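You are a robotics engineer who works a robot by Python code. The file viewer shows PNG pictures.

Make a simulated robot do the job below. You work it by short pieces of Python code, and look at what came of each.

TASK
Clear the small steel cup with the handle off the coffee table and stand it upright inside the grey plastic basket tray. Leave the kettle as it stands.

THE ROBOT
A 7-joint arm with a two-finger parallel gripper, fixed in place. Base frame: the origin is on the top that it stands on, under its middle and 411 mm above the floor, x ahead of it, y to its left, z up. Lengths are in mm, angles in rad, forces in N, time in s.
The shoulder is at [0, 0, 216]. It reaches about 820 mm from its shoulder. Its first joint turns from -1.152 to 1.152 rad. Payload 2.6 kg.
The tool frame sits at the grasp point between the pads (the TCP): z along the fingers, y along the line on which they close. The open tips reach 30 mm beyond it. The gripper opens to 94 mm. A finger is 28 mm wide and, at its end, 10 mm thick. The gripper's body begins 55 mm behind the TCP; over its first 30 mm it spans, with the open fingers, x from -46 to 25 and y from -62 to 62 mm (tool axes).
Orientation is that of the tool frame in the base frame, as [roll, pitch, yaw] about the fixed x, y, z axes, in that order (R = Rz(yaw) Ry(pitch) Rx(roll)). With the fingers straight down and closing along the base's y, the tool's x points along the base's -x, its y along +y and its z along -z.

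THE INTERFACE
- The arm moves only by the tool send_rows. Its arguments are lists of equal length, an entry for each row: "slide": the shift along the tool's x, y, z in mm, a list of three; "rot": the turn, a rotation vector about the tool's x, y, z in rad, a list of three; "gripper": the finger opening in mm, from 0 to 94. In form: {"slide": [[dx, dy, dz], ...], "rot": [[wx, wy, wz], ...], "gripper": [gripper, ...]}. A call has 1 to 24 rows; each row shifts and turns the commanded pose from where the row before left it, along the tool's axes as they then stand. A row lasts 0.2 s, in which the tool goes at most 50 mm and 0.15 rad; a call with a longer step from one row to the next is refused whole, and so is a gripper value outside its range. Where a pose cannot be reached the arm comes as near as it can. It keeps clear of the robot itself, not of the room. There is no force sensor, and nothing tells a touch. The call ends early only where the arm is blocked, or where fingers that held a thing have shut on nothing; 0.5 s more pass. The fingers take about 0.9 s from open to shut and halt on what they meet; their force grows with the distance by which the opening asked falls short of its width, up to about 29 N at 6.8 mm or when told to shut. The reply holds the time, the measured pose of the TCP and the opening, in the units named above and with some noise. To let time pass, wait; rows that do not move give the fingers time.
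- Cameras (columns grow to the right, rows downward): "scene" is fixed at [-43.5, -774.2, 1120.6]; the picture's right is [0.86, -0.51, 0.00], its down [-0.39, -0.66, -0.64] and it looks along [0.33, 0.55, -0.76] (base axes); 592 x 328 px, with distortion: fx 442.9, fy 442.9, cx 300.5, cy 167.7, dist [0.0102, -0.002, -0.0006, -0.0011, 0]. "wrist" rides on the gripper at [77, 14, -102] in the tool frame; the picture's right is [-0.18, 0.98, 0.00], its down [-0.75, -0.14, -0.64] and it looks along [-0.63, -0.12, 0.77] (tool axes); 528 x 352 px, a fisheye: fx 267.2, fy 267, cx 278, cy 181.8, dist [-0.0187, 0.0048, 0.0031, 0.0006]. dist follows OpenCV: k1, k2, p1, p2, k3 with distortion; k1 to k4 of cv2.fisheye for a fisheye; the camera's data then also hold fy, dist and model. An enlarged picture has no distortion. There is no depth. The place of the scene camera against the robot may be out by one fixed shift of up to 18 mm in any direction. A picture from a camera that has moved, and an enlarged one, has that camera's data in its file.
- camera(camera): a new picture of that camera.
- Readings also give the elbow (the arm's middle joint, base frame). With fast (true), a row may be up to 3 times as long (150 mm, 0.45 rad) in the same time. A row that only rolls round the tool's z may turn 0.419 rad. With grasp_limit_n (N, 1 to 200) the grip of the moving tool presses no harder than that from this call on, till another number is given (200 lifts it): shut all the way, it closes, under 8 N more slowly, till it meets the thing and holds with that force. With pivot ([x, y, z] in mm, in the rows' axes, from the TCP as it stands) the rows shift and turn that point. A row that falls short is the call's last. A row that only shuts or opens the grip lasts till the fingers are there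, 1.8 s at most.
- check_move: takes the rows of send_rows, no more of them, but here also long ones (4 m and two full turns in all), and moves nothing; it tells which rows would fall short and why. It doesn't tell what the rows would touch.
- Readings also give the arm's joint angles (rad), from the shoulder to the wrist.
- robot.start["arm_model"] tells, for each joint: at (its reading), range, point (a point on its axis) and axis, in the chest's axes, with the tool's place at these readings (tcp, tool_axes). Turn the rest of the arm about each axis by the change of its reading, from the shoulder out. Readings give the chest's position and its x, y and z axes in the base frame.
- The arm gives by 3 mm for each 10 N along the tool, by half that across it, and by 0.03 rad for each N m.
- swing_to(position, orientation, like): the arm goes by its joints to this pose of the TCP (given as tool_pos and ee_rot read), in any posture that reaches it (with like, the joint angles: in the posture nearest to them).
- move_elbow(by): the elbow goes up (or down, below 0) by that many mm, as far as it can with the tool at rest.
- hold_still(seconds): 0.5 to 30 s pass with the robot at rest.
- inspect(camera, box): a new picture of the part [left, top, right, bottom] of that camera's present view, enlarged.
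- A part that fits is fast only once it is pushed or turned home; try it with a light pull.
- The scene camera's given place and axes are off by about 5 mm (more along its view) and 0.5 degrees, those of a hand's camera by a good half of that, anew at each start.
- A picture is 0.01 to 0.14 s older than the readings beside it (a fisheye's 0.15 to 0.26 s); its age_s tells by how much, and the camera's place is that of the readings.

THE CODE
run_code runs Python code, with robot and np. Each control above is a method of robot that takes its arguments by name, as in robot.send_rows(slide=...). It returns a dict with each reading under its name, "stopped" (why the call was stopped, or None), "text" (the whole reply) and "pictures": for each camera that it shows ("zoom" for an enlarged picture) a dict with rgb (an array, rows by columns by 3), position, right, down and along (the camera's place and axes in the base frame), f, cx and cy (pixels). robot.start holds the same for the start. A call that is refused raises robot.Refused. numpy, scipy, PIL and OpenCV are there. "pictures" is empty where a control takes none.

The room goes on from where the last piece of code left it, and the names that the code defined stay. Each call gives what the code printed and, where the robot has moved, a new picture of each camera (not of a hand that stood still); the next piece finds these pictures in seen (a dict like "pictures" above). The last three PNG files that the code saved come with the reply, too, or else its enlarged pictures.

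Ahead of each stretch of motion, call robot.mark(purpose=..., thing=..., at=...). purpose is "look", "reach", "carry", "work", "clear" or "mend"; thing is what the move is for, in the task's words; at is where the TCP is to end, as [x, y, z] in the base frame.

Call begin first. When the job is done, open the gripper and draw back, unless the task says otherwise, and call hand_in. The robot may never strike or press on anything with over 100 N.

Request:
begin()

```text
The code runs in /workdir/runs/start0.
clock: 0.0
tool_pos: [397.4, 155.1, 289.6]
ee_rot: [3.141, 0.0, 3.141]
gripper_width: 93.8
joint angles: [-0.367, 0.293, 0.005, 1.415, -0.529, 1.721, -0.154]
elbow: [109.6, 40.8, 505.0]
chest position: [-0.1, -0.5, 215.5]
chest axes: [[1.0, 0.0, 0.0], [0.0, 1.0, 0.0], [0.0, 0.0, 1.0]]
at 0 s; pictures: scene, wrist
```

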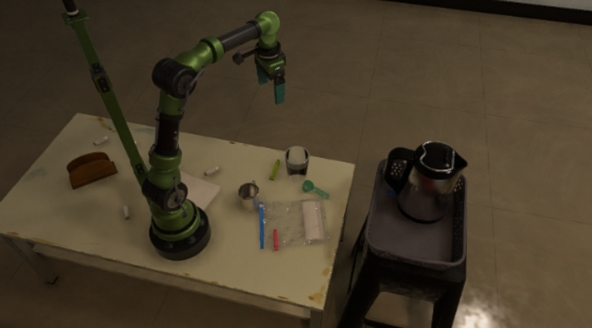

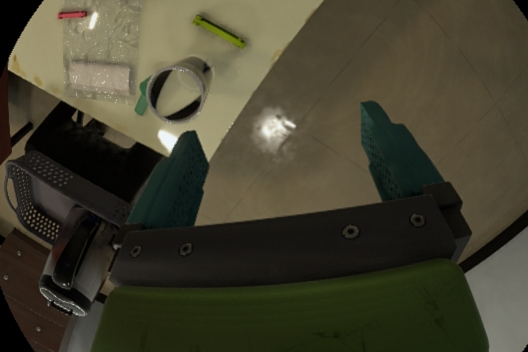

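```python
import cv2, json
from PIL import Image
print(robot.start.keys())
print(robot.start['arm_model'])
for k,v in robot.start['pictures'].items():
    print(k,{a:b for a,b in v.items() if a!='rgb'})
z1=robot.inspect(camera='scene',box=[215,160,295,220])
z2=robot.inspect(camera='scene',box=[340,125,500,285])
z3=robot.inspect(camera='scene',box=[200,130,360,260])
for z in (z1,z2,z3):
    p=z['pictures']['zoom']; print({a:b for a,b in p.items() if a!='rgb'}, p['rgb'].shape)
```

```text
dict_keys(['stopped', 'text', 'clock', 'tool_pos', 'ee_rot', 'gripper_width', 'joint angles', 'elbow', 'chest position', 'chest axes', 'pictures', 'arm_model'])
{'at': [-0.36687, 0.29269, 0.00559, 1.41599, -0.52866, 1.72159, -0.15446], 'range': [[-1.11701, 1.11701], [-1.46608, 2.05949], [-2.56563, 2.56563], [0.03491, 2.56563], [-2.86234, 2.86234], [-2.86234, 2.86234], [-3.00197, 3.00197]], 'point': [[0.0, 0.0, -116.0], [0.0, 0.0, 0.0], [25.0, 9.6, 89.1], [108.3, 41.8, 288.8], [203.4, 78.9, 302.7], [397.8, 154.9, 273.7], [397.8, 154.9, 208.7]], 'axis': [[0.0, 0.0, -1.0], [-0.3588, 0.9334, 0.0], [0.2693, 0.1035, 0.9575], [-0.3638, 0.9315, 0.0016], [0.9226, 0.3605, -0.1374], [0.1333, 0.8556, -0.5002], [0.0001, 0.0, -1.0]], 'slides': [False, False, False, False, False, False, False], 'tcp': [397.9, 154.9, 73.7], 'tool_axes': [[-1.0, 0.0001, -0.0001], [0.0001, 1.0, 0.0], [0.0001, 0.0, -1.0]]}
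scene {'position': array([ -43.5, -774.2, 1120.6]), 'right': array([ 0.8582, -0.5134,  0.    ]), 'down': array([-0.3924, -0.6559, -0.6449]), 'along': array([ 0.3311,  0.5534, -0.7643]), 'f': 442.9, 'cx': 300.5, 'cy': 167.7, 'fy': 442.9, 'dist': array([ 0.0102, -0.002 , -0.0006, -0.0011,  0.    ]), 'model': 'radial', 'age_s': 0.018}
wrist {'position': array([319.4, 169.2, 391.2]), 'right': array([ 0.1854,  0.9827, -0.0011]), 'down': array([ 0.753 , -0.1413,  0.6427]), 'along': array([ 0.6314, -0.12  , -0.7661]), 'f': 267.2, 'cx': 278.0, 'cy': 181.8, 'fy': 267.0, 'dist': array([-0.0187,  0.0048,  0.0031,  0.0006]), 'model': 'fisheye', 'age_s': 0.195}
{'position': array([ -43.5, -774.2, 1120.6]), 'right': array([ 0.8582, -0.5134,  0.    ]), 'down': array([-0.3924, -0.6559, -0.6449]), 'along': array([ 0.3311,  0.5534, -0.7643]), 'f': 2422.8, 'cx': 544.5, 'cy': 42.1, 'age_s': 0.018} (328, 592, 3)
{'position': array([ -43.5, -774.2, 1120.6]), 'right': array([ 0.8582, -0.5134,  0.    ]), 'down': array([-0.3924, -0.6559, -0.6449]), 'along': array([ 0.3311,  0.5534, -0.7643]), 'f': 908.8, 'cx': 50.8, 'cy': 87.4, 'age_s': 0.018} (328, 592, 3)
{'position': array([ -43.5, -774.2, 1120.6]), 'right': array([ 0.8582, -0.5134,  0.    ]), 'down': array([-0.3924, -0.6559, -0.6449]), 'along': array([ 0.3311,  0.5534, -0.7643]), 'f': 1118.0, 'cx': 347.5, 'cy': 95.1, 'age_s': 0.018} (328, 592, 3)
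at 0 s; pictures: 002_zoom.png, 003_zoom.png, 004_zoom.png
```

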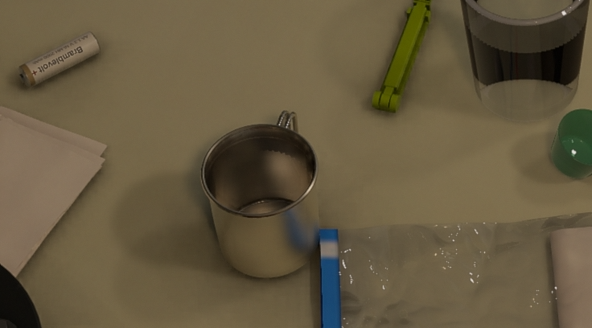

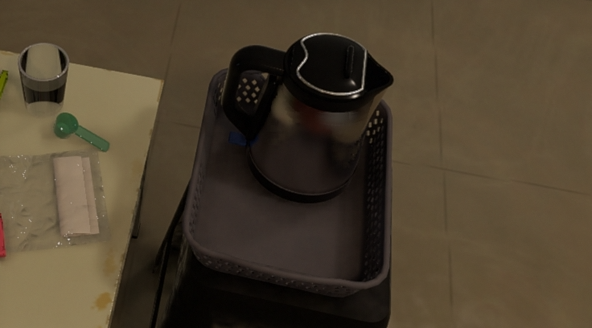

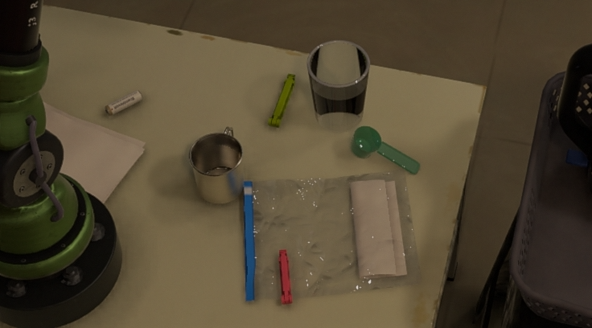

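```python
def ray(p,u,v):
    m=p.get('model')
    K=np.array([[p['f'],0,p['cx']],[0,p.get('fy',p['f']),p['cy']],[0,0,1]])
    pt=np.array([[[u,v]]],float)
    if m=='fisheye': x,y=cv2.fisheye.undistortPoints(pt,K,np.array(p['dist']))[0,0]
    elif m=='radial': x,y=cv2.undistortPoints(pt,K,np.array(p['dist']))[0,0]
    else: x,y=(u-p['cx'])/p['f'],(v-p['cy'])/p['f']
    d=x*np.array(p['right'])+y*np.array(p['down'])+np.array(p['along'])
    return np.array(p['position'],float),d/np.linalg.norm(d)
def onz(p,u,v,z):
    o,d=ray(p,u,v); return o+d*(z-o[2])/d[2]
def proj(p,P):
    P=np.atleast_2d(np.array(P,float))-p['position']
    C=np.stack([P@p['right'],P@p['down'],P@p['along']],1)
    K=np.array([[p['f'],0,p['cx']],[0,p.get('fy',p['f']),p['cy']],[0,0,1]])
    m=p.get('model')
    if m=='fisheye':
        r=np.hypot(C[:,0],C[:,1]); th=np.arctan2(r,C[:,2]); k=p['dist']
        td=th*(1+k[0]*th**2+k[1]*th**4+k[2]*th**6+k[3]*th**8)
        return np.stack([K[0,0]*td*C[:,0]/r+K[0,2],K[1,1]*td*C[:,1]/r+K[1,2]],1)
    if m=='radial': return cv2.projectPoints(C,np.zeros(3),np.zeros(3),K,np.array(p['dist']))[0][:,0]
    return np.stack([p['f']*C[:,0]/C[:,2]+p['cx'],p['f']*C[:,1]/C[:,2]+p['cy']],1)
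def tri(*rays):
    A=np.zeros((3,3));b=np.zeros(3)
    for o,d in rays:
        M=np.eye(3)-np.outer(d,d);A+=M;b+=M@o
    X=np.linalg.solve(A,b)
    return X,[np.linalg.norm(np.cross(X-o,d)) for o,d in rays]
def big(p,name,s=2,g=0.7,crop=None):
    im=p['rgb']
    if crop: im=im[crop[1]:crop[3],crop[0]:crop[2]]
    im=(255*(im/255.)**g).astype(np.uint8)
    im=cv2.resize(im,None,fx=s,fy=s,interpolation=cv2.INTER_CUBIC)
    Image.fromarray(im).save(name)
np.set_printoptions(precision=3,suppress=True)
Z1=z1['pictures']['zoom'];Z2=z2['pictures']['zoom'];Z3=z3['pictures']['zoom']
W0=robot.start['pictures']['wrist'];S0=robot.start['pictures']['scene']
w1=robot.inspect(camera='wrist',box=[0,130,150,330])['pictures']['zoom']
print({a:b for a,b in w1.items() if a!='rgb'})
big(w1,'a.png',2,0.6);big(Z2,'b.png',2,0.6);big(Z1,'c.png',2,0.7)
```

```text
{'position': array([319.4, 169.2, 391.2]), 'right': array([ 0.185,  0.983, -0.001]), 'down': array([ 0.753, -0.141,  0.643]), 'along': array([ 0.631, -0.12 , -0.766]), 'f': 213.1, 'cx': 456.7, 'cy': 70.9, 'age_s': 0.195}
at 0 s; pictures: a.png, b.png, c.png
```

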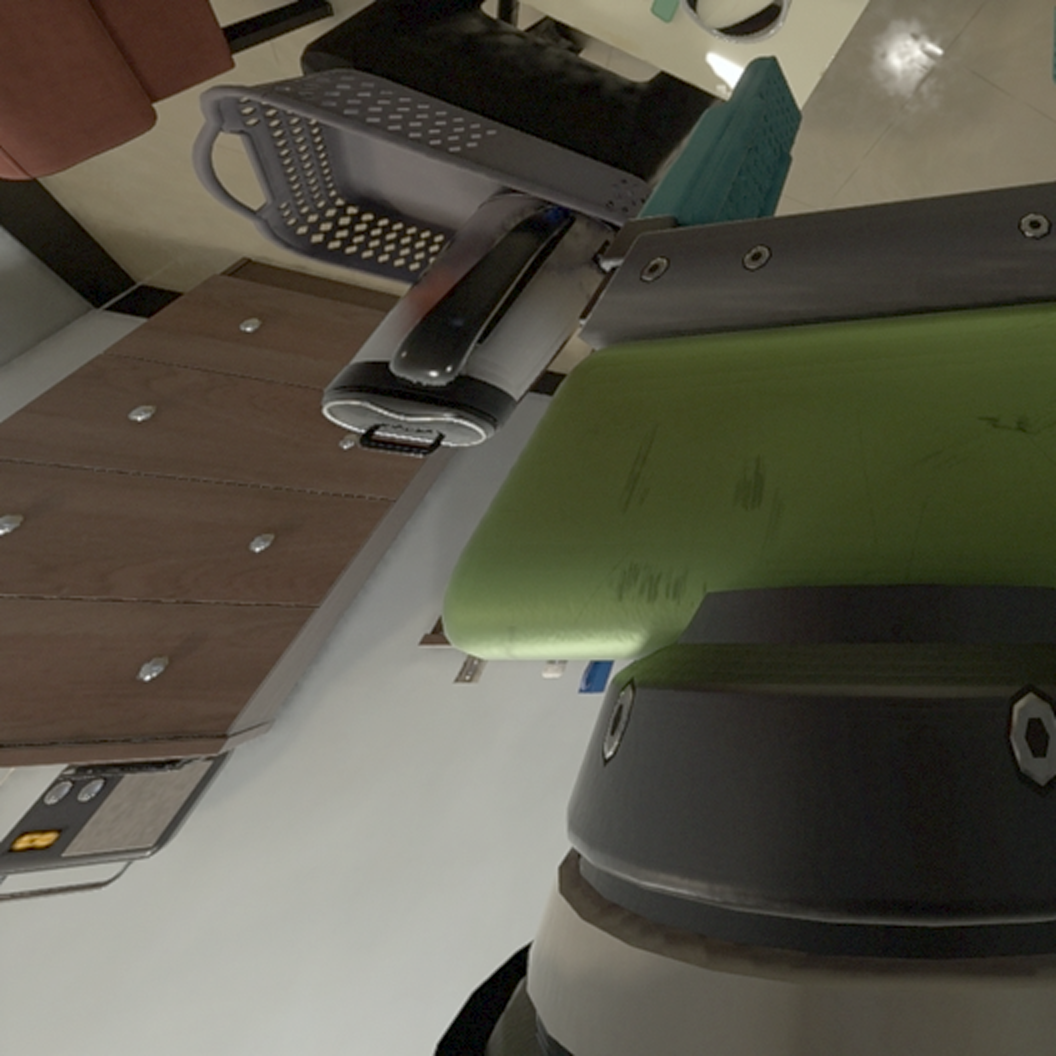

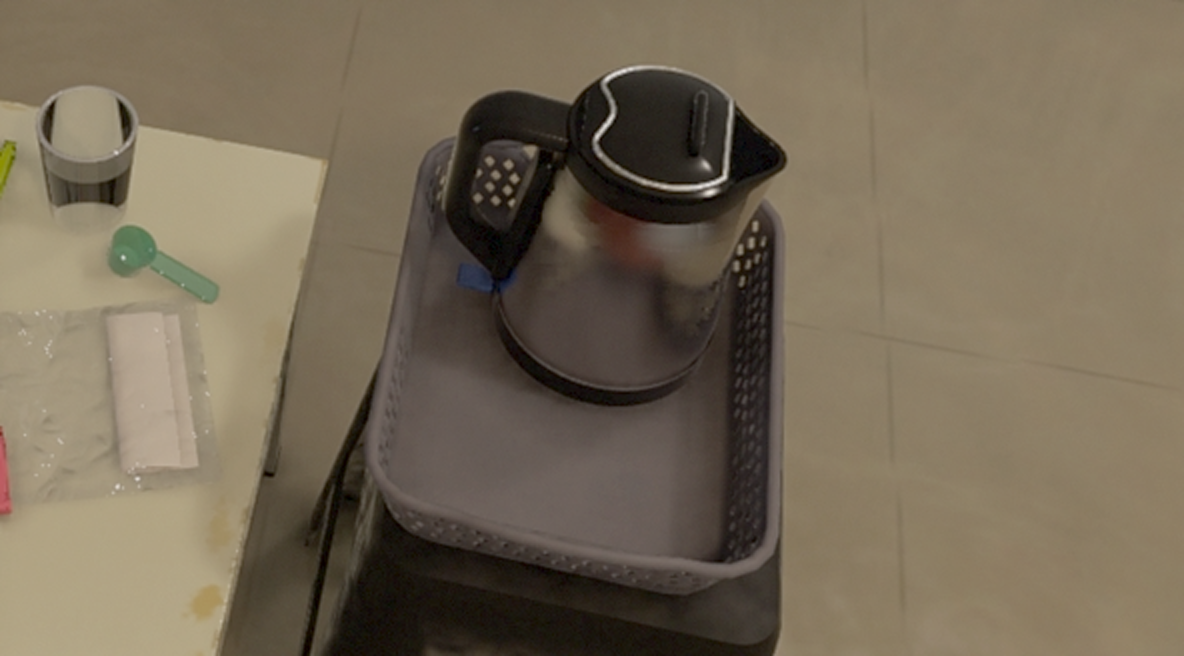

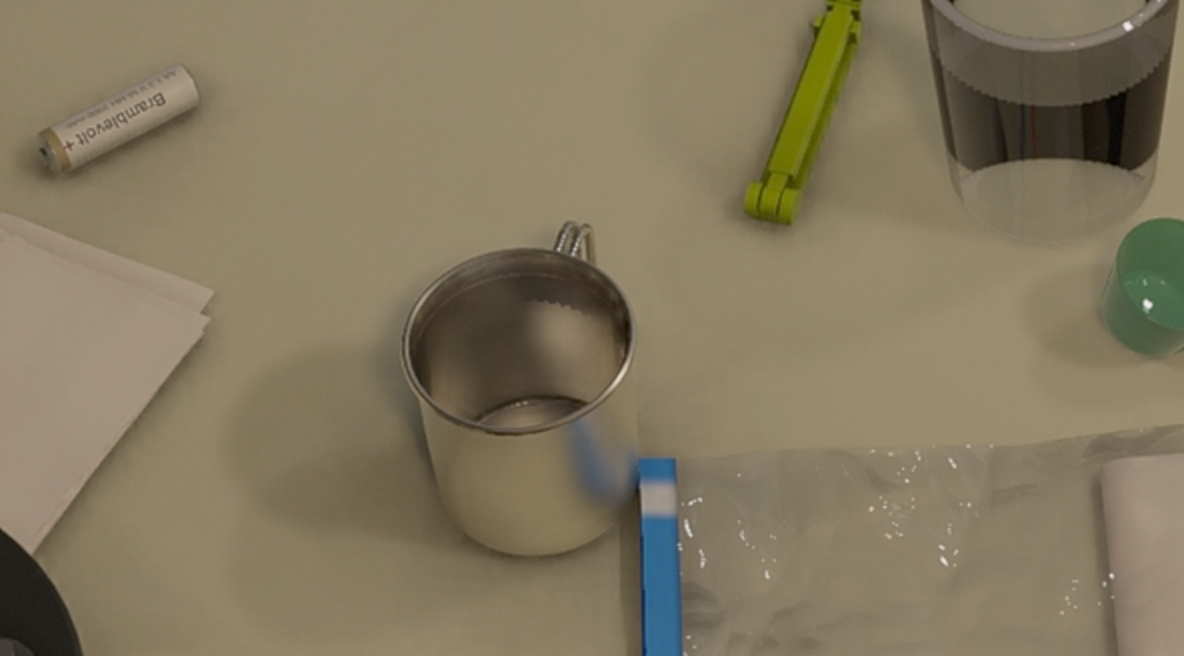

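```python
from scipy.optimize import least_squares
def px(u,v,s=2): return ((u+.5)/s-.5,(v+.5)/s-.5)
rim=[(402,350),(636,335),(525,248),(515,436),(440,279),(600,273),(604,396),(432,405)]
def circ(P):
    P=np.array(P)[:,:2];A=np.c_[2*P,np.ones(len(P))];s=np.linalg.lstsq(A,(P**2).sum(1),rcond=None)[0]
    r=np.sqrt(s[2]+s[0]**2+s[1]**2);return s[:2],r,np.abs(np.linalg.norm(P-s[:2],axis=1)-r).max()
for h in (55,60,65,70,75,80):
    print(h,circ([onz(Z1,*px(*q),h) for q in rim]), onz(Z1,*px(578,224),h-8))
print('bottom',[onz(Z1,*px(*q),2) for q in [(535,556),(480,542),(590,540)]])
wa=robot.inspect(camera='wrist',box=[40,0,270,130])['pictures']['zoom']
print({a:b for a,b in wa.items() if a!='rgb'})
Z4=robot.inspect(camera='scene',box=[230,30,310,110])['pictures']['zoom']
big(W0,'a.png',4,0.7,[0,0,300,200]);big(Z3,'b.png',2,0.7);big(Z4,'c.png',2,0.7)
```

```text
55 (array([235.93 ,  -0.907]), np.float64(31.84383555733466), np.float64(0.7753503178029781)) [270.867  33.207  47.   ]
60 (array([234.619,  -4.535]), np.float64(31.69441816076394), np.float64(0.7717122251097841)) [269.403  29.447  52.   ]
65 (array([233.308,  -8.164]), np.float64(31.54500076419177), np.float64(0.7680741324048839)) [267.939  25.686  57.   ]
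70 (array([231.997, -11.792]), np.float64(31.39558336762034), np.float64(0.7644360396978342)) [266.475  21.926  62.   ]
75 (array([230.686, -15.421]), np.float64(31.24616597104857), np.float64(0.7607979469901878)) [265.011  18.166  67.   ]
80 (array([229.374, -19.049]), np.float64(31.09674857447714), np.float64(0.7571598542832163)) [263.547  14.405  72.   ]
bottom [array([219.879, -32.518,   2.   ]), array([208.806, -20.374,   2.   ]), array([235.526, -35.568,   2.   ])]
{'position': array([319.4, 169.2, 391.2]), 'right': array([ 0.185,  0.983, -0.001]), 'down': array([ 0.753, -0.141,  0.643]), 'along': array([ 0.631, -0.12 , -0.766]), 'f': 249.8, 'cx': 535.4, 'cy': 535.4, 'age_s': 0.195}
at 0 s; pictures: a.png, b.png, c.png
```

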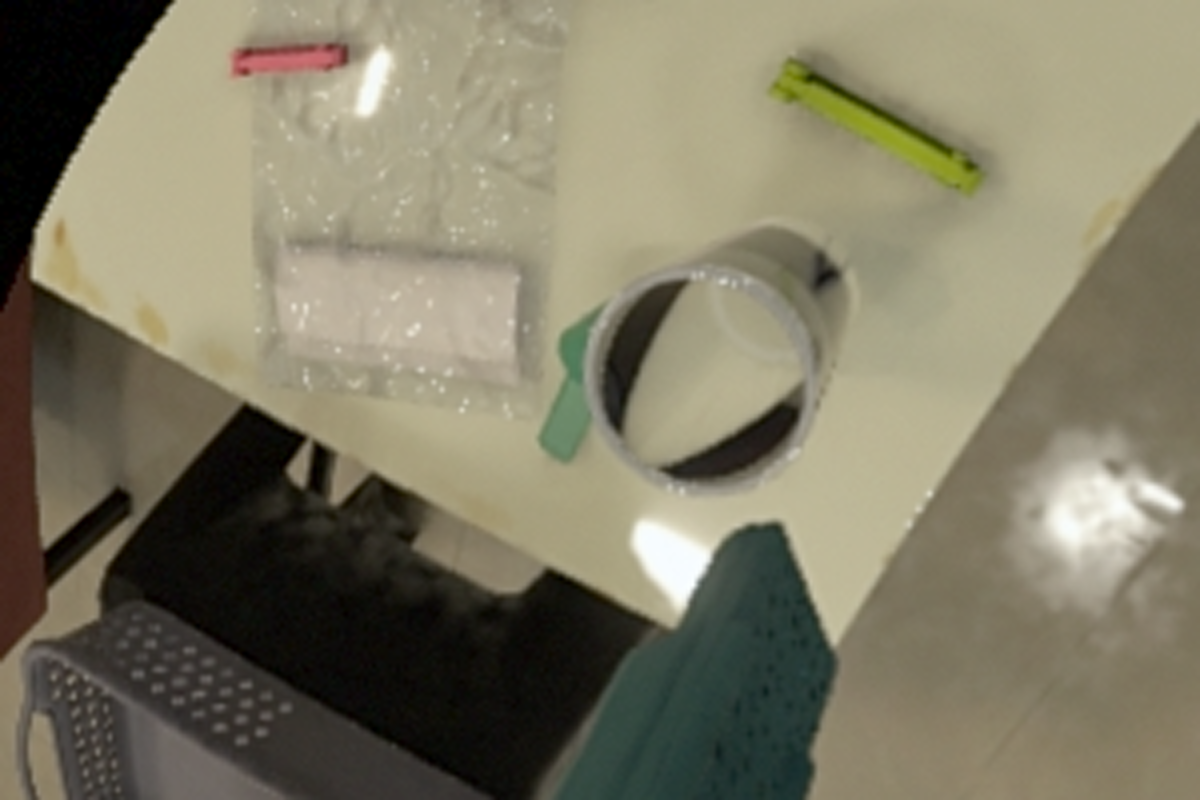

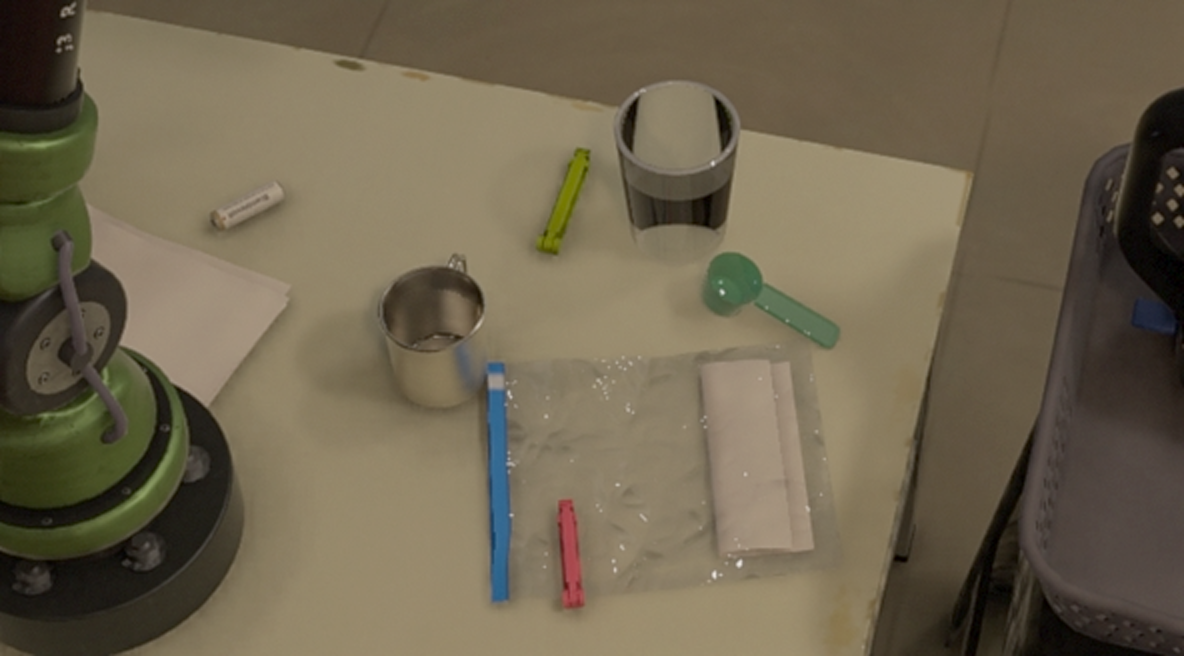

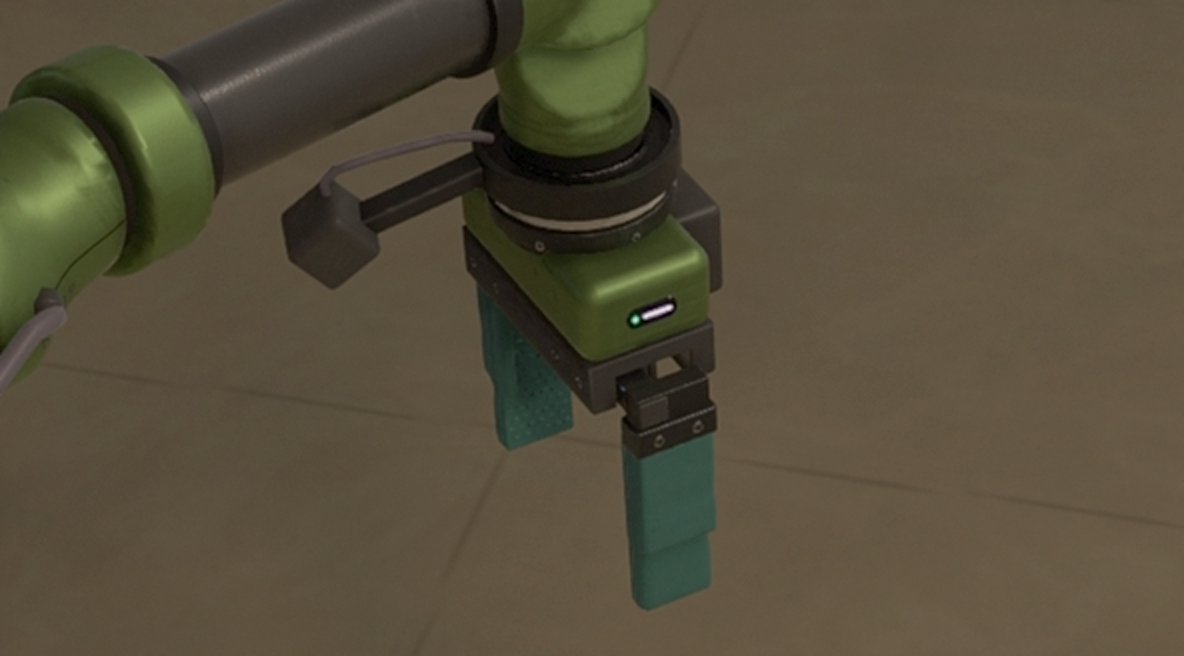

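```python
pairs=[('green near',(783,78),(548,246),8),('green far',(975,182),(582,152),8),('red far',(347,54),(566,501),8),('red near',(233,63),(573,603),8),('scoop end',(555,458),(837,338),4),
('tissue',(520,265),(701,365),3),('tissue2',(520,387),(790,362),3),('tissue3',(275,350),(813,549),3),('glass',(701,379),(678,127),90)]
for n,a,b,z in pairs:
    print(n,onz(W0,*px(*a,4),z),onz(Z3,*px(*b),z),tri(ray(W0,*px(*a,4)),ray(Z3,*px(*b))))
T=np.array([397.6,155,289.6])
print((proj(Z4,[T+[-14,-57,-30],T+[14,-57,-30],T+[-14,47,-30],T+[14,47,-30]])+.5)*2-.5)
# tray/kettle
for n,a,b in [('lid handle near',(362,443),(697,150)),('lid handle far',(436,452),(702,92)),('switch',(555,213),(470,275)),('tray corner near left',(225,92),(378,475)),('tray corner near right',(275,238),(765,555))]:
    print(n,tri(ray(w1,*px(*a)),ray(Z2,*px(*b))))
Z5=robot.inspect(camera='scene',box=[355,205,475,280])['pictures']['zoom']
big(Z5,'a.png',2,0.5)
big(w1,'b.png',4,0.6,[80,10,350,240])
```

```text
green near [322.51   50.814   8.   ] [334.069  40.085   8.   ] (array([329.298,  46.448,   1.516]), [np.float64(7.097474795581507), np.float64(7.0974747955815864)])
green far [379.148 107.859   8.   ] [391.308  98.598   8.   ] (array([387.043, 104.867,   0.807]), [np.float64(6.894192982947375), np.float64(6.894192982947357)])
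red far [ 239.006 -122.849    8.   ] [ 252.232 -132.918    8.   ] (array([ 245.61 , -128.513,    4.488]), [np.float64(7.904160319587303), np.float64(7.904160319587381)])
red near [ 211.612 -184.159    8.   ] [ 223.217 -193.994    8.   ] (array([ 217.255, -190.001,    4.627]), [np.float64(7.1192811141109225), np.float64(7.11928111411091)])
scoop end [ 443.148 -101.071    4.   ] [ 454.135 -113.053    4.   ] (array([ 451.7  , -108.814,   -4.327]), [np.float64(5.644199681093591), np.float64(5.6441996810936175)])
tissue [356.878 -80.411   3.   ] [371.702 -86.811   3.   ] (array([364.634, -84.741,   0.504]), [np.float64(7.719878514830876), np.float64(7.719878514830728)])
tissue2 [ 407.131 -103.684    3.   ] [ 419.783 -112.938    3.   ] (array([ 415.051, -109.939,   -2.579]), [np.float64(6.58768412540602), np.float64(6.587684125405877)])
tissue3 [ 342.476 -230.917    3.   ] [ 360.084 -231.502    3.   ] (array([ 350.442, -232.138,    5.47 ]), [np.float64(8.413012911860365), np.float64(8.413012911860296)])
glass [404.31   22.232  90.   ] [420.124  21.765  90.   ] (array([411.81 ,  20.394,  90.559]), [np.float64(7.440878657090162), np.float64(7.440878657090418)])
[[611.883 606.476]
 [681.253 579.271]
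 [476.751 443.665]
 [544.09  418.74 ]]
lid handle near (array([ 635.866, -339.816,  286.366]), [np.float64(2.097801025451804), np.float64(2.097801025451986)])
lid handle far (array([ 670.567, -306.323,  286.313]), [np.float64(3.1573475351343263), np.float64(3.1573475351342517)])
switch (array([ 573.922, -248.129,  106.323]), [np.float64(3.8396604110686203), np.float64(3.8396604110687336)])
tray corner near left (array([ 400.419, -357.724,  132.014]), [np.float64(5.916328883374112), np.float64(5.916328883374116)])
tray corner near right (array([ 555.817, -525.707,  133.758]), [np.float64(15.053440029147934), np.float64(15.053440029148017)])
at 0 s; pictures: a.png, b.png
```

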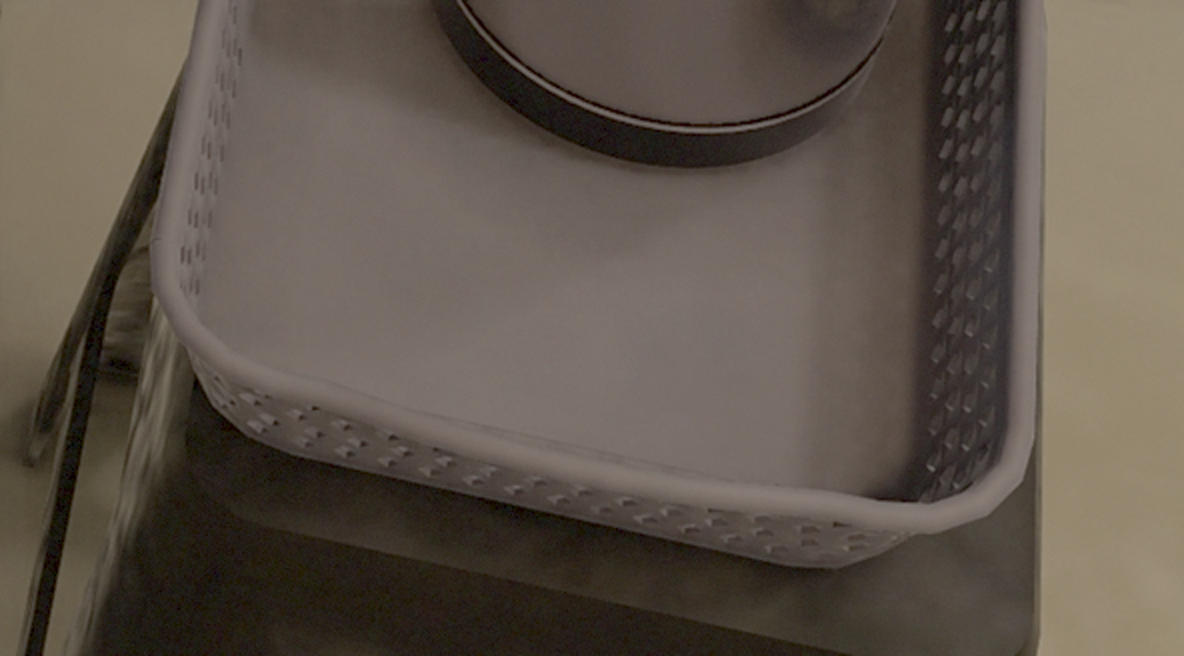

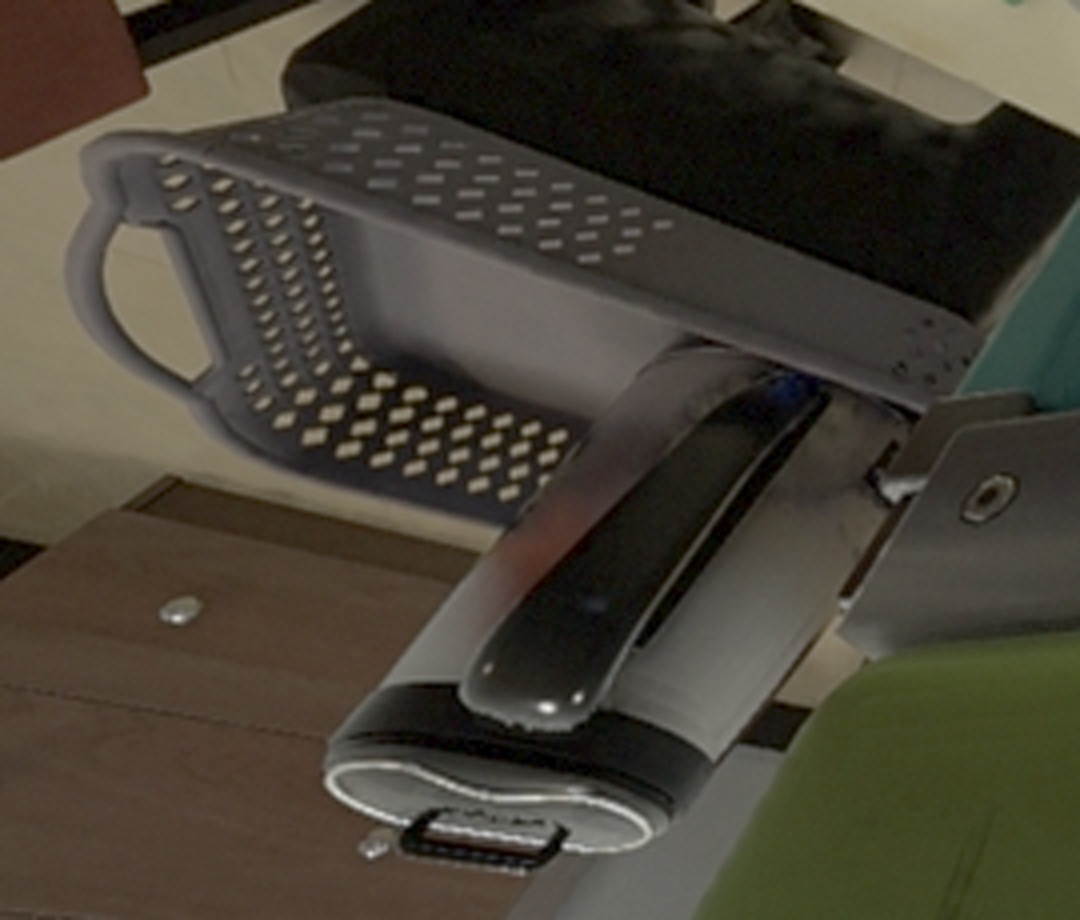

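```python
from scipy.spatial.transform import Rotation as Rot
def adj(p,x):
    q=dict(p);R=Rot.from_rotvec(x[3:6]).as_matrix()
    q['position']=p['position']+x[:3]
    for k in('right','down','along'): q[k]=R@p[k]
    return q
tips=[(T+[-14,-57,-30],(643,611)),(T+[14,-57,-30],(711,586)),(T+[-14,47,-30],(507,450)),(T+[14,47,-30],(574,428))]
def res(x):
    r=list(x[:3]/10)+list(x[3:6]/0.007)+list(x[6:9]/2.5)+list(x[9:12]/0.004)
    w=adj(W0,x[6:]);z3=adj(Z3,x);z4=adj(Z4,x)
    for n,a,b,z in pairs[:7]:
        r+=list((onz(w,*px(*a,4),z)-onz(z3,*px(*b),z))[:2]/2)
    for P,q in tips: r+=list((proj(z4,P)[0]-px(*q))/2.5)
    for a,b in [((362,443),(697,150)),((436,452),(702,92))]:
        r.append(tri(ray(adj(w1,x[6:]),*px(*a)),ray(adj(Z2,x),*px(*b)))[1][0]/2)
    return r
X=least_squares(res,np.zeros(12),x_scale=[1,1,1,.001,.001,.001]*2).x;print(X, np.array(res(X)))
z1a=adj(Z1,X)
for h in (60,65,70,75): print(h,circ([onz(z1a,*px(*q),h) for q in rim]), onz(z1a,*px(578,224),h-8))
print('bottom',[onz(z1a,*px(*q),2) for q in [(535,556),(480,542),(590,540)]])
wA=adj(w1,X[6:]);z5=adj(Z5,X);z2a=adj(Z2,X)
def wp(u,v): a=px(u,v,4);return a[0]+80,a[1]+10
print('bottom corner',tri(ray(wA,*wp(335,103)),ray(z5,*px(225,410))))
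print('rim corner',tri(ray(wA,*wp(105,145)),ray(z5,*px(185,320))))
print('handle root L',tri(ray(wA,*wp(105,200)),ray(z5,*px(310,385))))
print('handle root R',tri(ray(wA,*wp(200,405)),ray(z5,*px(850,510))))
for z in (50,60,70,80):
    print(z,'left bottom edge',onz(wA,*wp(390,100),z),onz(wA,*wp(940,303),z),'near bottom',onz(z5,*px(300,455),z),onz(z5,*px(800,567),z))
    print('  kettle',circ([onz(z2a,*px(*q),z) for q in [(497,325),(520,366),(560,393),(610,405),(660,396),(690,374)]]),'right floor edge',onz(z5,*px(915,450),z),onz(z5,*px(930,30),z), onz(wA,*wp(385,345),z),onz(wA,*wp(570,410),z))
for z in (120,130,140):
    print(z,'left rim',onz(wA,*wp(250,170),z),onz(wA,*wp(900,398),z),onz(z2a,*px(375,440),z),onz(z2a,*px(420,185),z),'\n  right rim',onz(wA,*wp(300,470),z),onz(wA,*wp(500,520),z),onz(z2a,*px(775,520),z),onz(z2a,*px(779,240),z))
```

```text
[-4.974  2.906  2.664  0.003  0.004  0.001  1.883 -0.849  0.369 -0.001
 -0.002  0.001] [-0.497  0.291  0.266  0.374  0.611  0.126  0.753 -0.34   0.148 -0.248
 -0.486  0.154  0.266  0.428 -0.05  -0.33  -0.515  0.271  0.313  0.208
  0.715  1.296 -1.296 -1.559 -0.157 -0.088  0.065  0.379  0.273 -0.104
  0.073  0.12   0.075 -0.509  0.513  0.159]
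60 (array([225.328,   3.941]), np.float64(31.81061855234737), np.float64(0.769414575591739)) [260.14  38.02  52.  ]
65 (array([224.04 ,   0.295]), np.float64(31.661029129525037), np.float64(0.7657964038234972)) [258.7    34.243  57.   ]
70 (array([222.753,  -3.35 ]), np.float64(31.511439706704536), np.float64(0.7621782320373356)) [257.259  30.466  62.   ]
75 (array([221.465,  -6.996]), np.float64(31.361850283881765), np.float64(0.7585600602591072)) [255.819  26.688  67.   ]
bottom [array([210.271, -24.13 ,   2.   ]), array([199.17 , -11.905,   2.   ]), array([225.95 , -27.226,   2.   ])]
bottom corner (array([ 414.744, -360.864,   74.542]), [np.float64(1.116105929330789), np.float64(1.1161059293307778)])
rim corner (array([ 395.204, -355.553,  137.077]), [np.float64(0.8403733069655924), np.float64(0.8403733069655479)])
handle root L (array([ 414.856, -390.45 ,  134.73 ]), [np.float64(0.3224910973446935), np.float64(0.3224910973446952)])
handle root R (array([ 520.428, -500.254,  133.12 ]), [np.float64(1.2111898850544072), np.float64(1.2111898850543772)])
50 left bottom edge [ 424.099 -374.406   50.   ] [ 587.397 -204.202   50.   ] near bottom [ 437.224 -375.715   50.   ] [ 543.536 -483.804   50.   ]
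  kettle (array([ 648.634, -292.498]), np.float64(74.00727938675868), np.float64(0.4520047547174926)) right floor edge [ 601.104 -472.152   50.   ] [ 715.944 -357.244   50.   ] [ 558.721 -543.626   50.   ] [ 629.009 -489.583   50.   ]
60 left bottom edge [ 421.089 -358.516   60.   ] [ 579.606 -193.295   60.   ] near bottom [ 432.699 -379.401   60.   ] [ 538.02  -486.482   60.   ]
  kettle (array([ 642.139, -296.959]), np.float64(73.31772622185905), np.float64(0.4477932594358691)) right floor edge [ 595.051 -474.94    60.   ] [ 708.822 -361.102   60.   ] [ 551.77  -522.781   60.   ] [ 620.    -470.321   60.   ]
70 left bottom edge [ 418.079 -342.626   70.   ] [ 571.815 -182.388   70.   ] near bottom [ 428.173 -383.086   70.   ] [ 532.504 -489.161   70.   ]
  kettle (array([ 635.644, -301.42 ]), np.float64(72.62817305694335), np.float64(0.4435817641575568)) right floor edge [ 588.999 -477.727   70.   ] [ 701.699 -364.96    70.   ] [ 544.818 -501.937   70.   ] [ 610.991 -451.059   70.   ]
80 left bottom edge [ 415.069 -326.736   80.   ] [ 564.024 -171.48    80.   ] near bottom [ 423.648 -386.772   80.   ] [ 526.988 -491.84    80.   ]
  kettle (array([ 629.149, -305.882]), np.float64(71.938619892024), np.float64(0.4393702688738017)) right floor edge [ 582.947 -480.514   80.   ] [ 694.577 -368.817   80.   ] [ 537.867 -481.093   80.   ] [ 601.982 -431.796   80.   ]
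120 left rim [ 418.746 -348.546  120.   ] [ 587.818 -186.593  120.   ] [ 417.334 -323.475  120.   ] [ 572.106 -167.522  120.   ] 
  right rim [ 582.329 -542.533  120.   ] [ 642.718 -481.607  120.   ] [ 595.648 -498.272  120.   ] [ 756.424 -337.131  120.   ]
130 left rim [ 415.157 -329.512  130.   ] [ 578.003 -173.523  130.   ] [ 412.691 -327.938  130.   ] [ 565.921 -173.54   130.   ] 
  right rim [ 572.716 -516.356  130.   ] [ 630.882 -457.674  130.   ] [ 589.227 -500.994  130.   ] [ 748.401 -341.458  130.   ]
140 left rim [ 411.568 -310.478  140.   ] [ 568.189 -160.453  140.   ] [ 408.048 -332.402  140.   ] [ 559.735 -179.559  140.   ] 
  right rim [ 563.104 -490.179  140.   ] [ 619.046 -433.74   140.   ] [ 582.807 -503.715  140.   ] [ 740.379 -345.786  140.   ]
at 0 s; pictures: none, as the robot has not moved
```

```python
R0=np.diag([-1.,1,-1])
def ori(psi,tilt):
    return (Rot.from_euler('z',psi,degrees=True)*Rot.from_euler('y',tilt,degrees=True)).as_matrix()@R0
def ab(a,b,z): return np.array([(a+b)/2**.5,(a-b)/2**.5,z])
def toab(P): return np.array([(P[0]+P[1])/2**.5,(P[0]-P[1])/2**.5,P[2]])
def rows(start,poses,g):
    p,R=start;S=[];W=[]
    for q,Q in poses:
        S.append((R.T@(q-p)).tolist());W.append(Rot.from_matrix(R.T@Q).as_rotvec().tolist());p,R=q,Q
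    return dict(slide=S,rot=W,gripper=[float(g)]*len(S) if np.isscalar(g) else [float(x) for x in g])
def ease(n): t=np.arange(1,n+1)/n; return t*t*(3-2*t)
def bez(P,t):
    P=[np.array(p,float) for p in P]
    while len(P)>1: P=[a*(1-t)+b*t for a,b in zip(P,P[1:])]
    return P[0]
cur=(np.array([397.6,155,289.6]),R0)
G=np.array([223,-2,50.]);RG=ori(45,20);print(RG)
PRE=G-85*RG[:,2]
path1=[(bez([cur[0],PRE-70*RG[:,2],PRE],s),ori(45*s,20*s)) for s in ease(12)]
print(robot.check_move(**rows(cur,path1+[(G,RG),(G+[0,0,70],RG),(ab(125,380,215),ori(80,20)),(ab(97,615,215),ori(118,20)),(ab(97,615,113),ori(118,20))],94))['text'])
```

```text
[[-0.664 -0.707 -0.242]
 [-0.664  0.707 -0.242]
 [ 0.342  0.    -0.94 ]]
every row is in reach
at 0 s; pictures: scene, wrist
```

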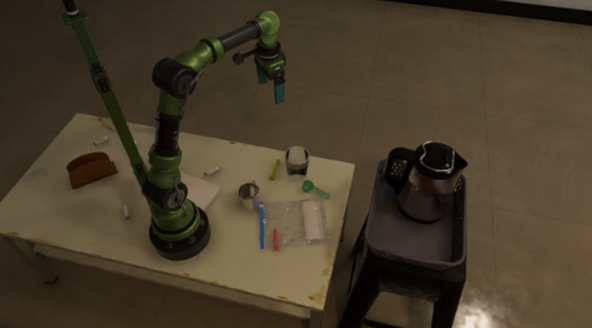

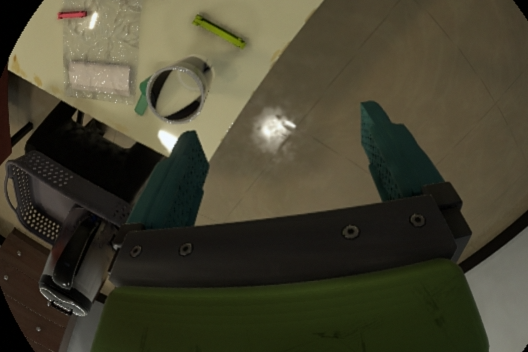

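```python
robot.mark(purpose='reach',thing='small steel cup with the handle',at=G.tolist())
r=robot.send_rows(**rows(cur,path1,94));print(r['text']);cur=path1[-1]
W1=robot.camera(camera='wrist')['pictures']['wrist'];big(W1,'a.png',3,0.7)
```

```text
clock: 2.8
tool_pos: [242.3, 18.8, 129.8]
ee_rot: [-3.142, -0.345, -2.359]
gripper_width: 93.8
joint angles: [-0.236, 0.112, -0.012, 2.26, -0.555, 1.264, -0.785]
elbow: [58.1, 17.1, 520.9]
joints allow a turn about the tool's z of: [3.84, -2.269]
chest position: [-0.1, -0.5, 215.5]
chest axes: [[1.0, 0.0, 0.0], [0.0, 1.0, 0.0], [0.0, 0.0, 1.0]]
at 3 s; pictures: scene, wrist, a.png
```

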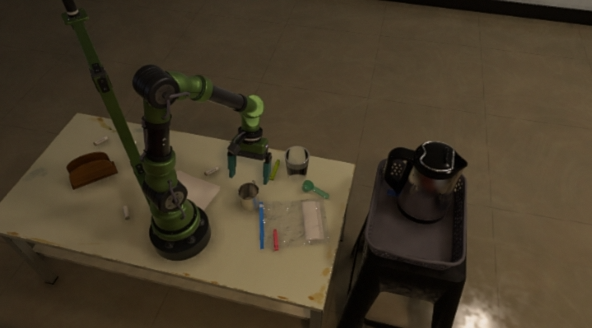

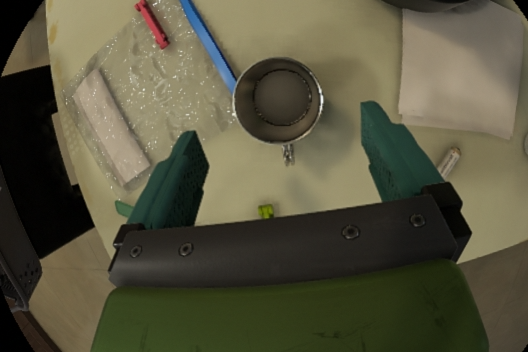

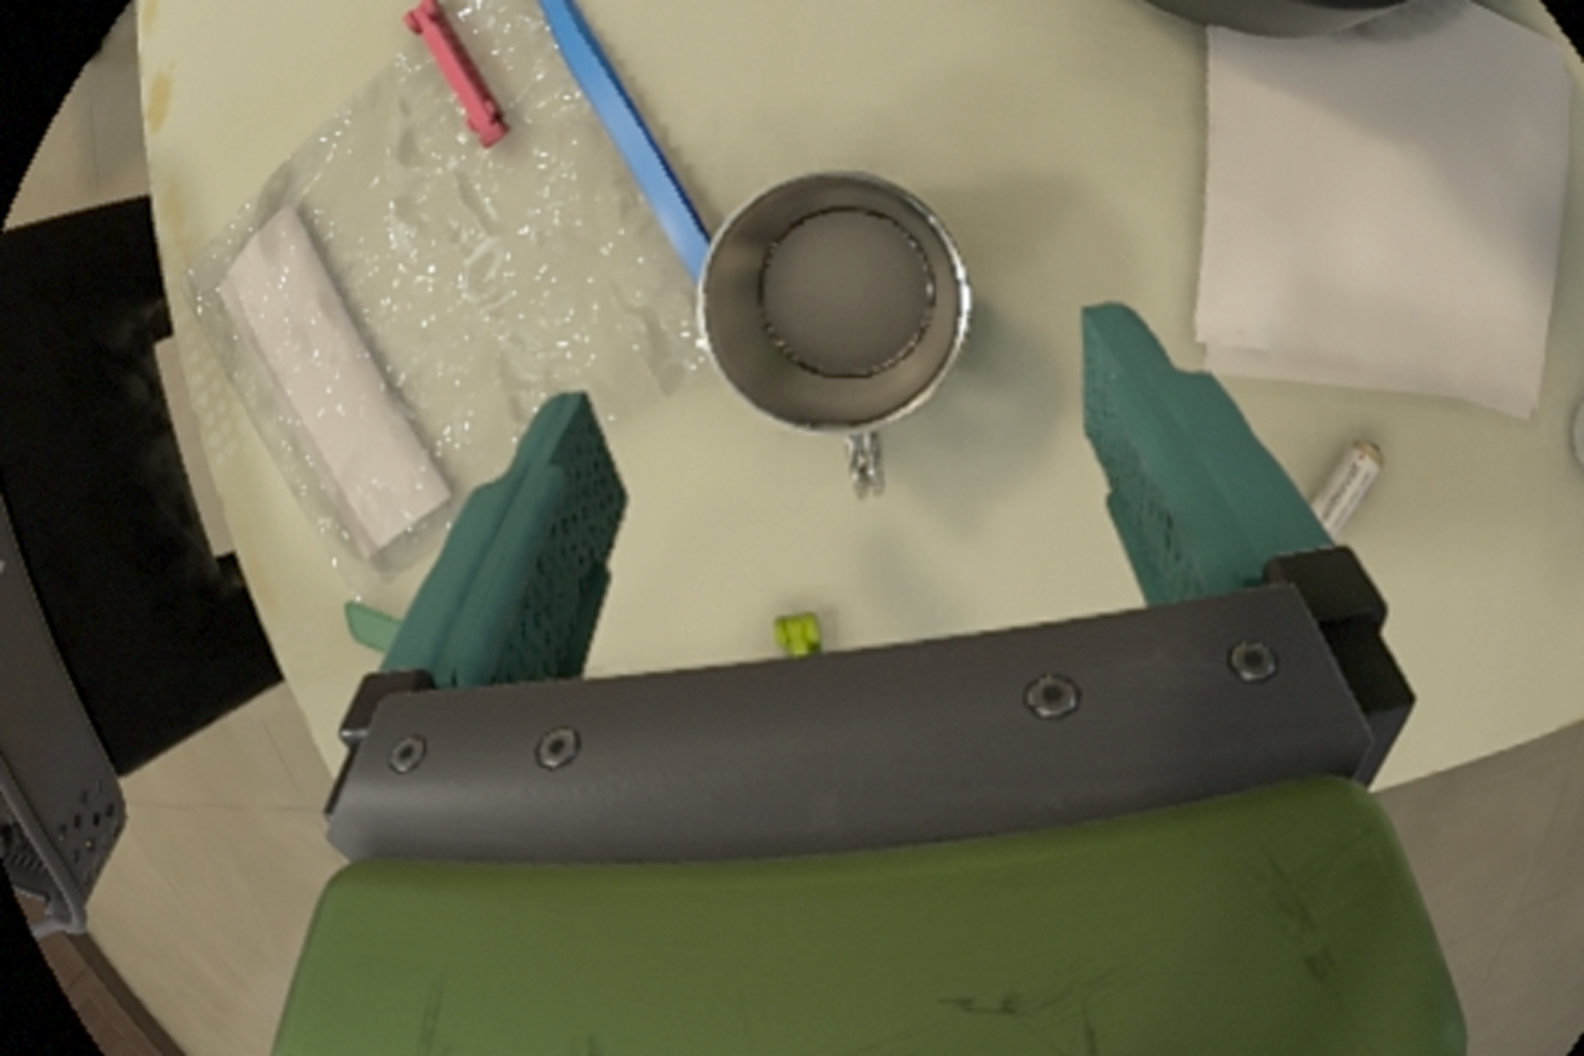

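```python
rimw=[(698,305),(971,300),(835,170),(835,434),(738,210),(931,207),(740,396),(931,395)]
for h in (62,66,70,74):
    print(h,circ([onz(W1,*px(*q,3),h) for q in rimw]),onz(W1,*px(869,496,3),h-15))
print('floor',circ([onz(W1,*px(*q,3),2) for q in [(761,292),(933,292),(847,210),(847,376)]]))
print('green',onz(W1,*px(797,628,3),8),'red',onz(W1,*px(496,140,3),8))
print('tips', (proj(W1,[cur[0]+RG@np.array(t) for t in [(14,47,30),(-14,47,30),(14,-47,30),(-14,-47,30)]])+.5)*3-.5)
Z6=robot.inspect(camera='scene',box=[215,140,295,215])['pictures']['zoom'];big(Z6,'a.png',2,0.7)
```

```text
62 (array([219.641,  -1.973]), np.float64(31.951370139860813), np.float64(0.3910602013688589)) [257.468  34.603  47.   ]
66 (array([219.312,  -1.891]), np.float64(31.27479268851304), np.float64(0.38277941362273893)) [256.421  33.961  51.   ]
70 (array([218.983,  -1.809]), np.float64(30.598215237166887), np.float64(0.3744986258687426)) [255.374  33.32   55.   ]
74 (array([218.654,  -1.727]), np.float64(29.92163778581939), np.float64(0.36621783812223185)) [254.327  32.678  59.   ]
floor (array([219.859,  -1.604]), np.float64(26.30099684649463), np.float64(0.20166219818250397))
green [320.073  48.342   8.   ] red [ 237.444 -126.72     8.   ]
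tips [[1067.927  323.745]
 [1072.038  449.674]
 [ 575.932  408.603]
 [ 623.097  519.252]]
at 3 s; pictures: a.png
```

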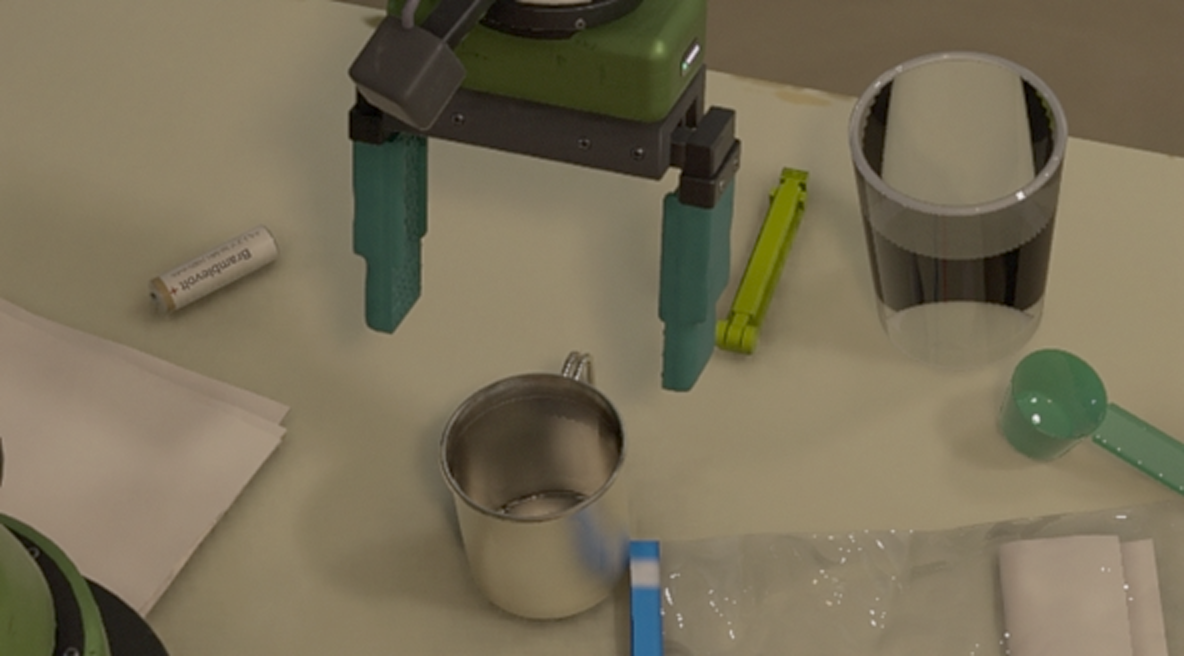

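```python
G=np.array([223,-0.7,49.])
robot.mark(purpose='reach',thing='small steel cup with the handle',at=G.tolist())
path=[(cur[0]+(G-cur[0])*s,RG) for s in ease(6)]+[(G,RG)]
r=robot.send_rows(**rows(cur,path,[94]*6+[0]),grasp_limit_n=22);print(r['text']);cur=path[-1]
Gm=np.array(r['tool_pos'])
W2=robot.camera(camera='wrist')['pictures']['wrist'];big(W2,'a.png',2,0.7)
Z7=robot.inspect(camera='scene',box=[215,150,295,220])['pictures']['zoom'];big(Z7,'b.png',2,0.7)
```

```text
clock: 5.9
tool_pos: [224.1, -1.2, 49.0]
ee_rot: [-3.139, -0.348, -2.355]
gripper_width: 65.0
joint angles: [-0.209, 0.297, -0.04, 2.4, -0.51, 0.874, -0.613]
elbow: [114.8, 22.3, 504.0]
joints allow a turn about the tool's z of: [4.189, -2.618]
chest position: [-0.1, -0.5, 215.5]
chest axes: [[1.0, 0.0, 0.0], [0.0, 1.0, 0.0], [0.0, 0.0, 1.0]]
at 6 s; pictures: scene, wrist, a.png, b.png
```

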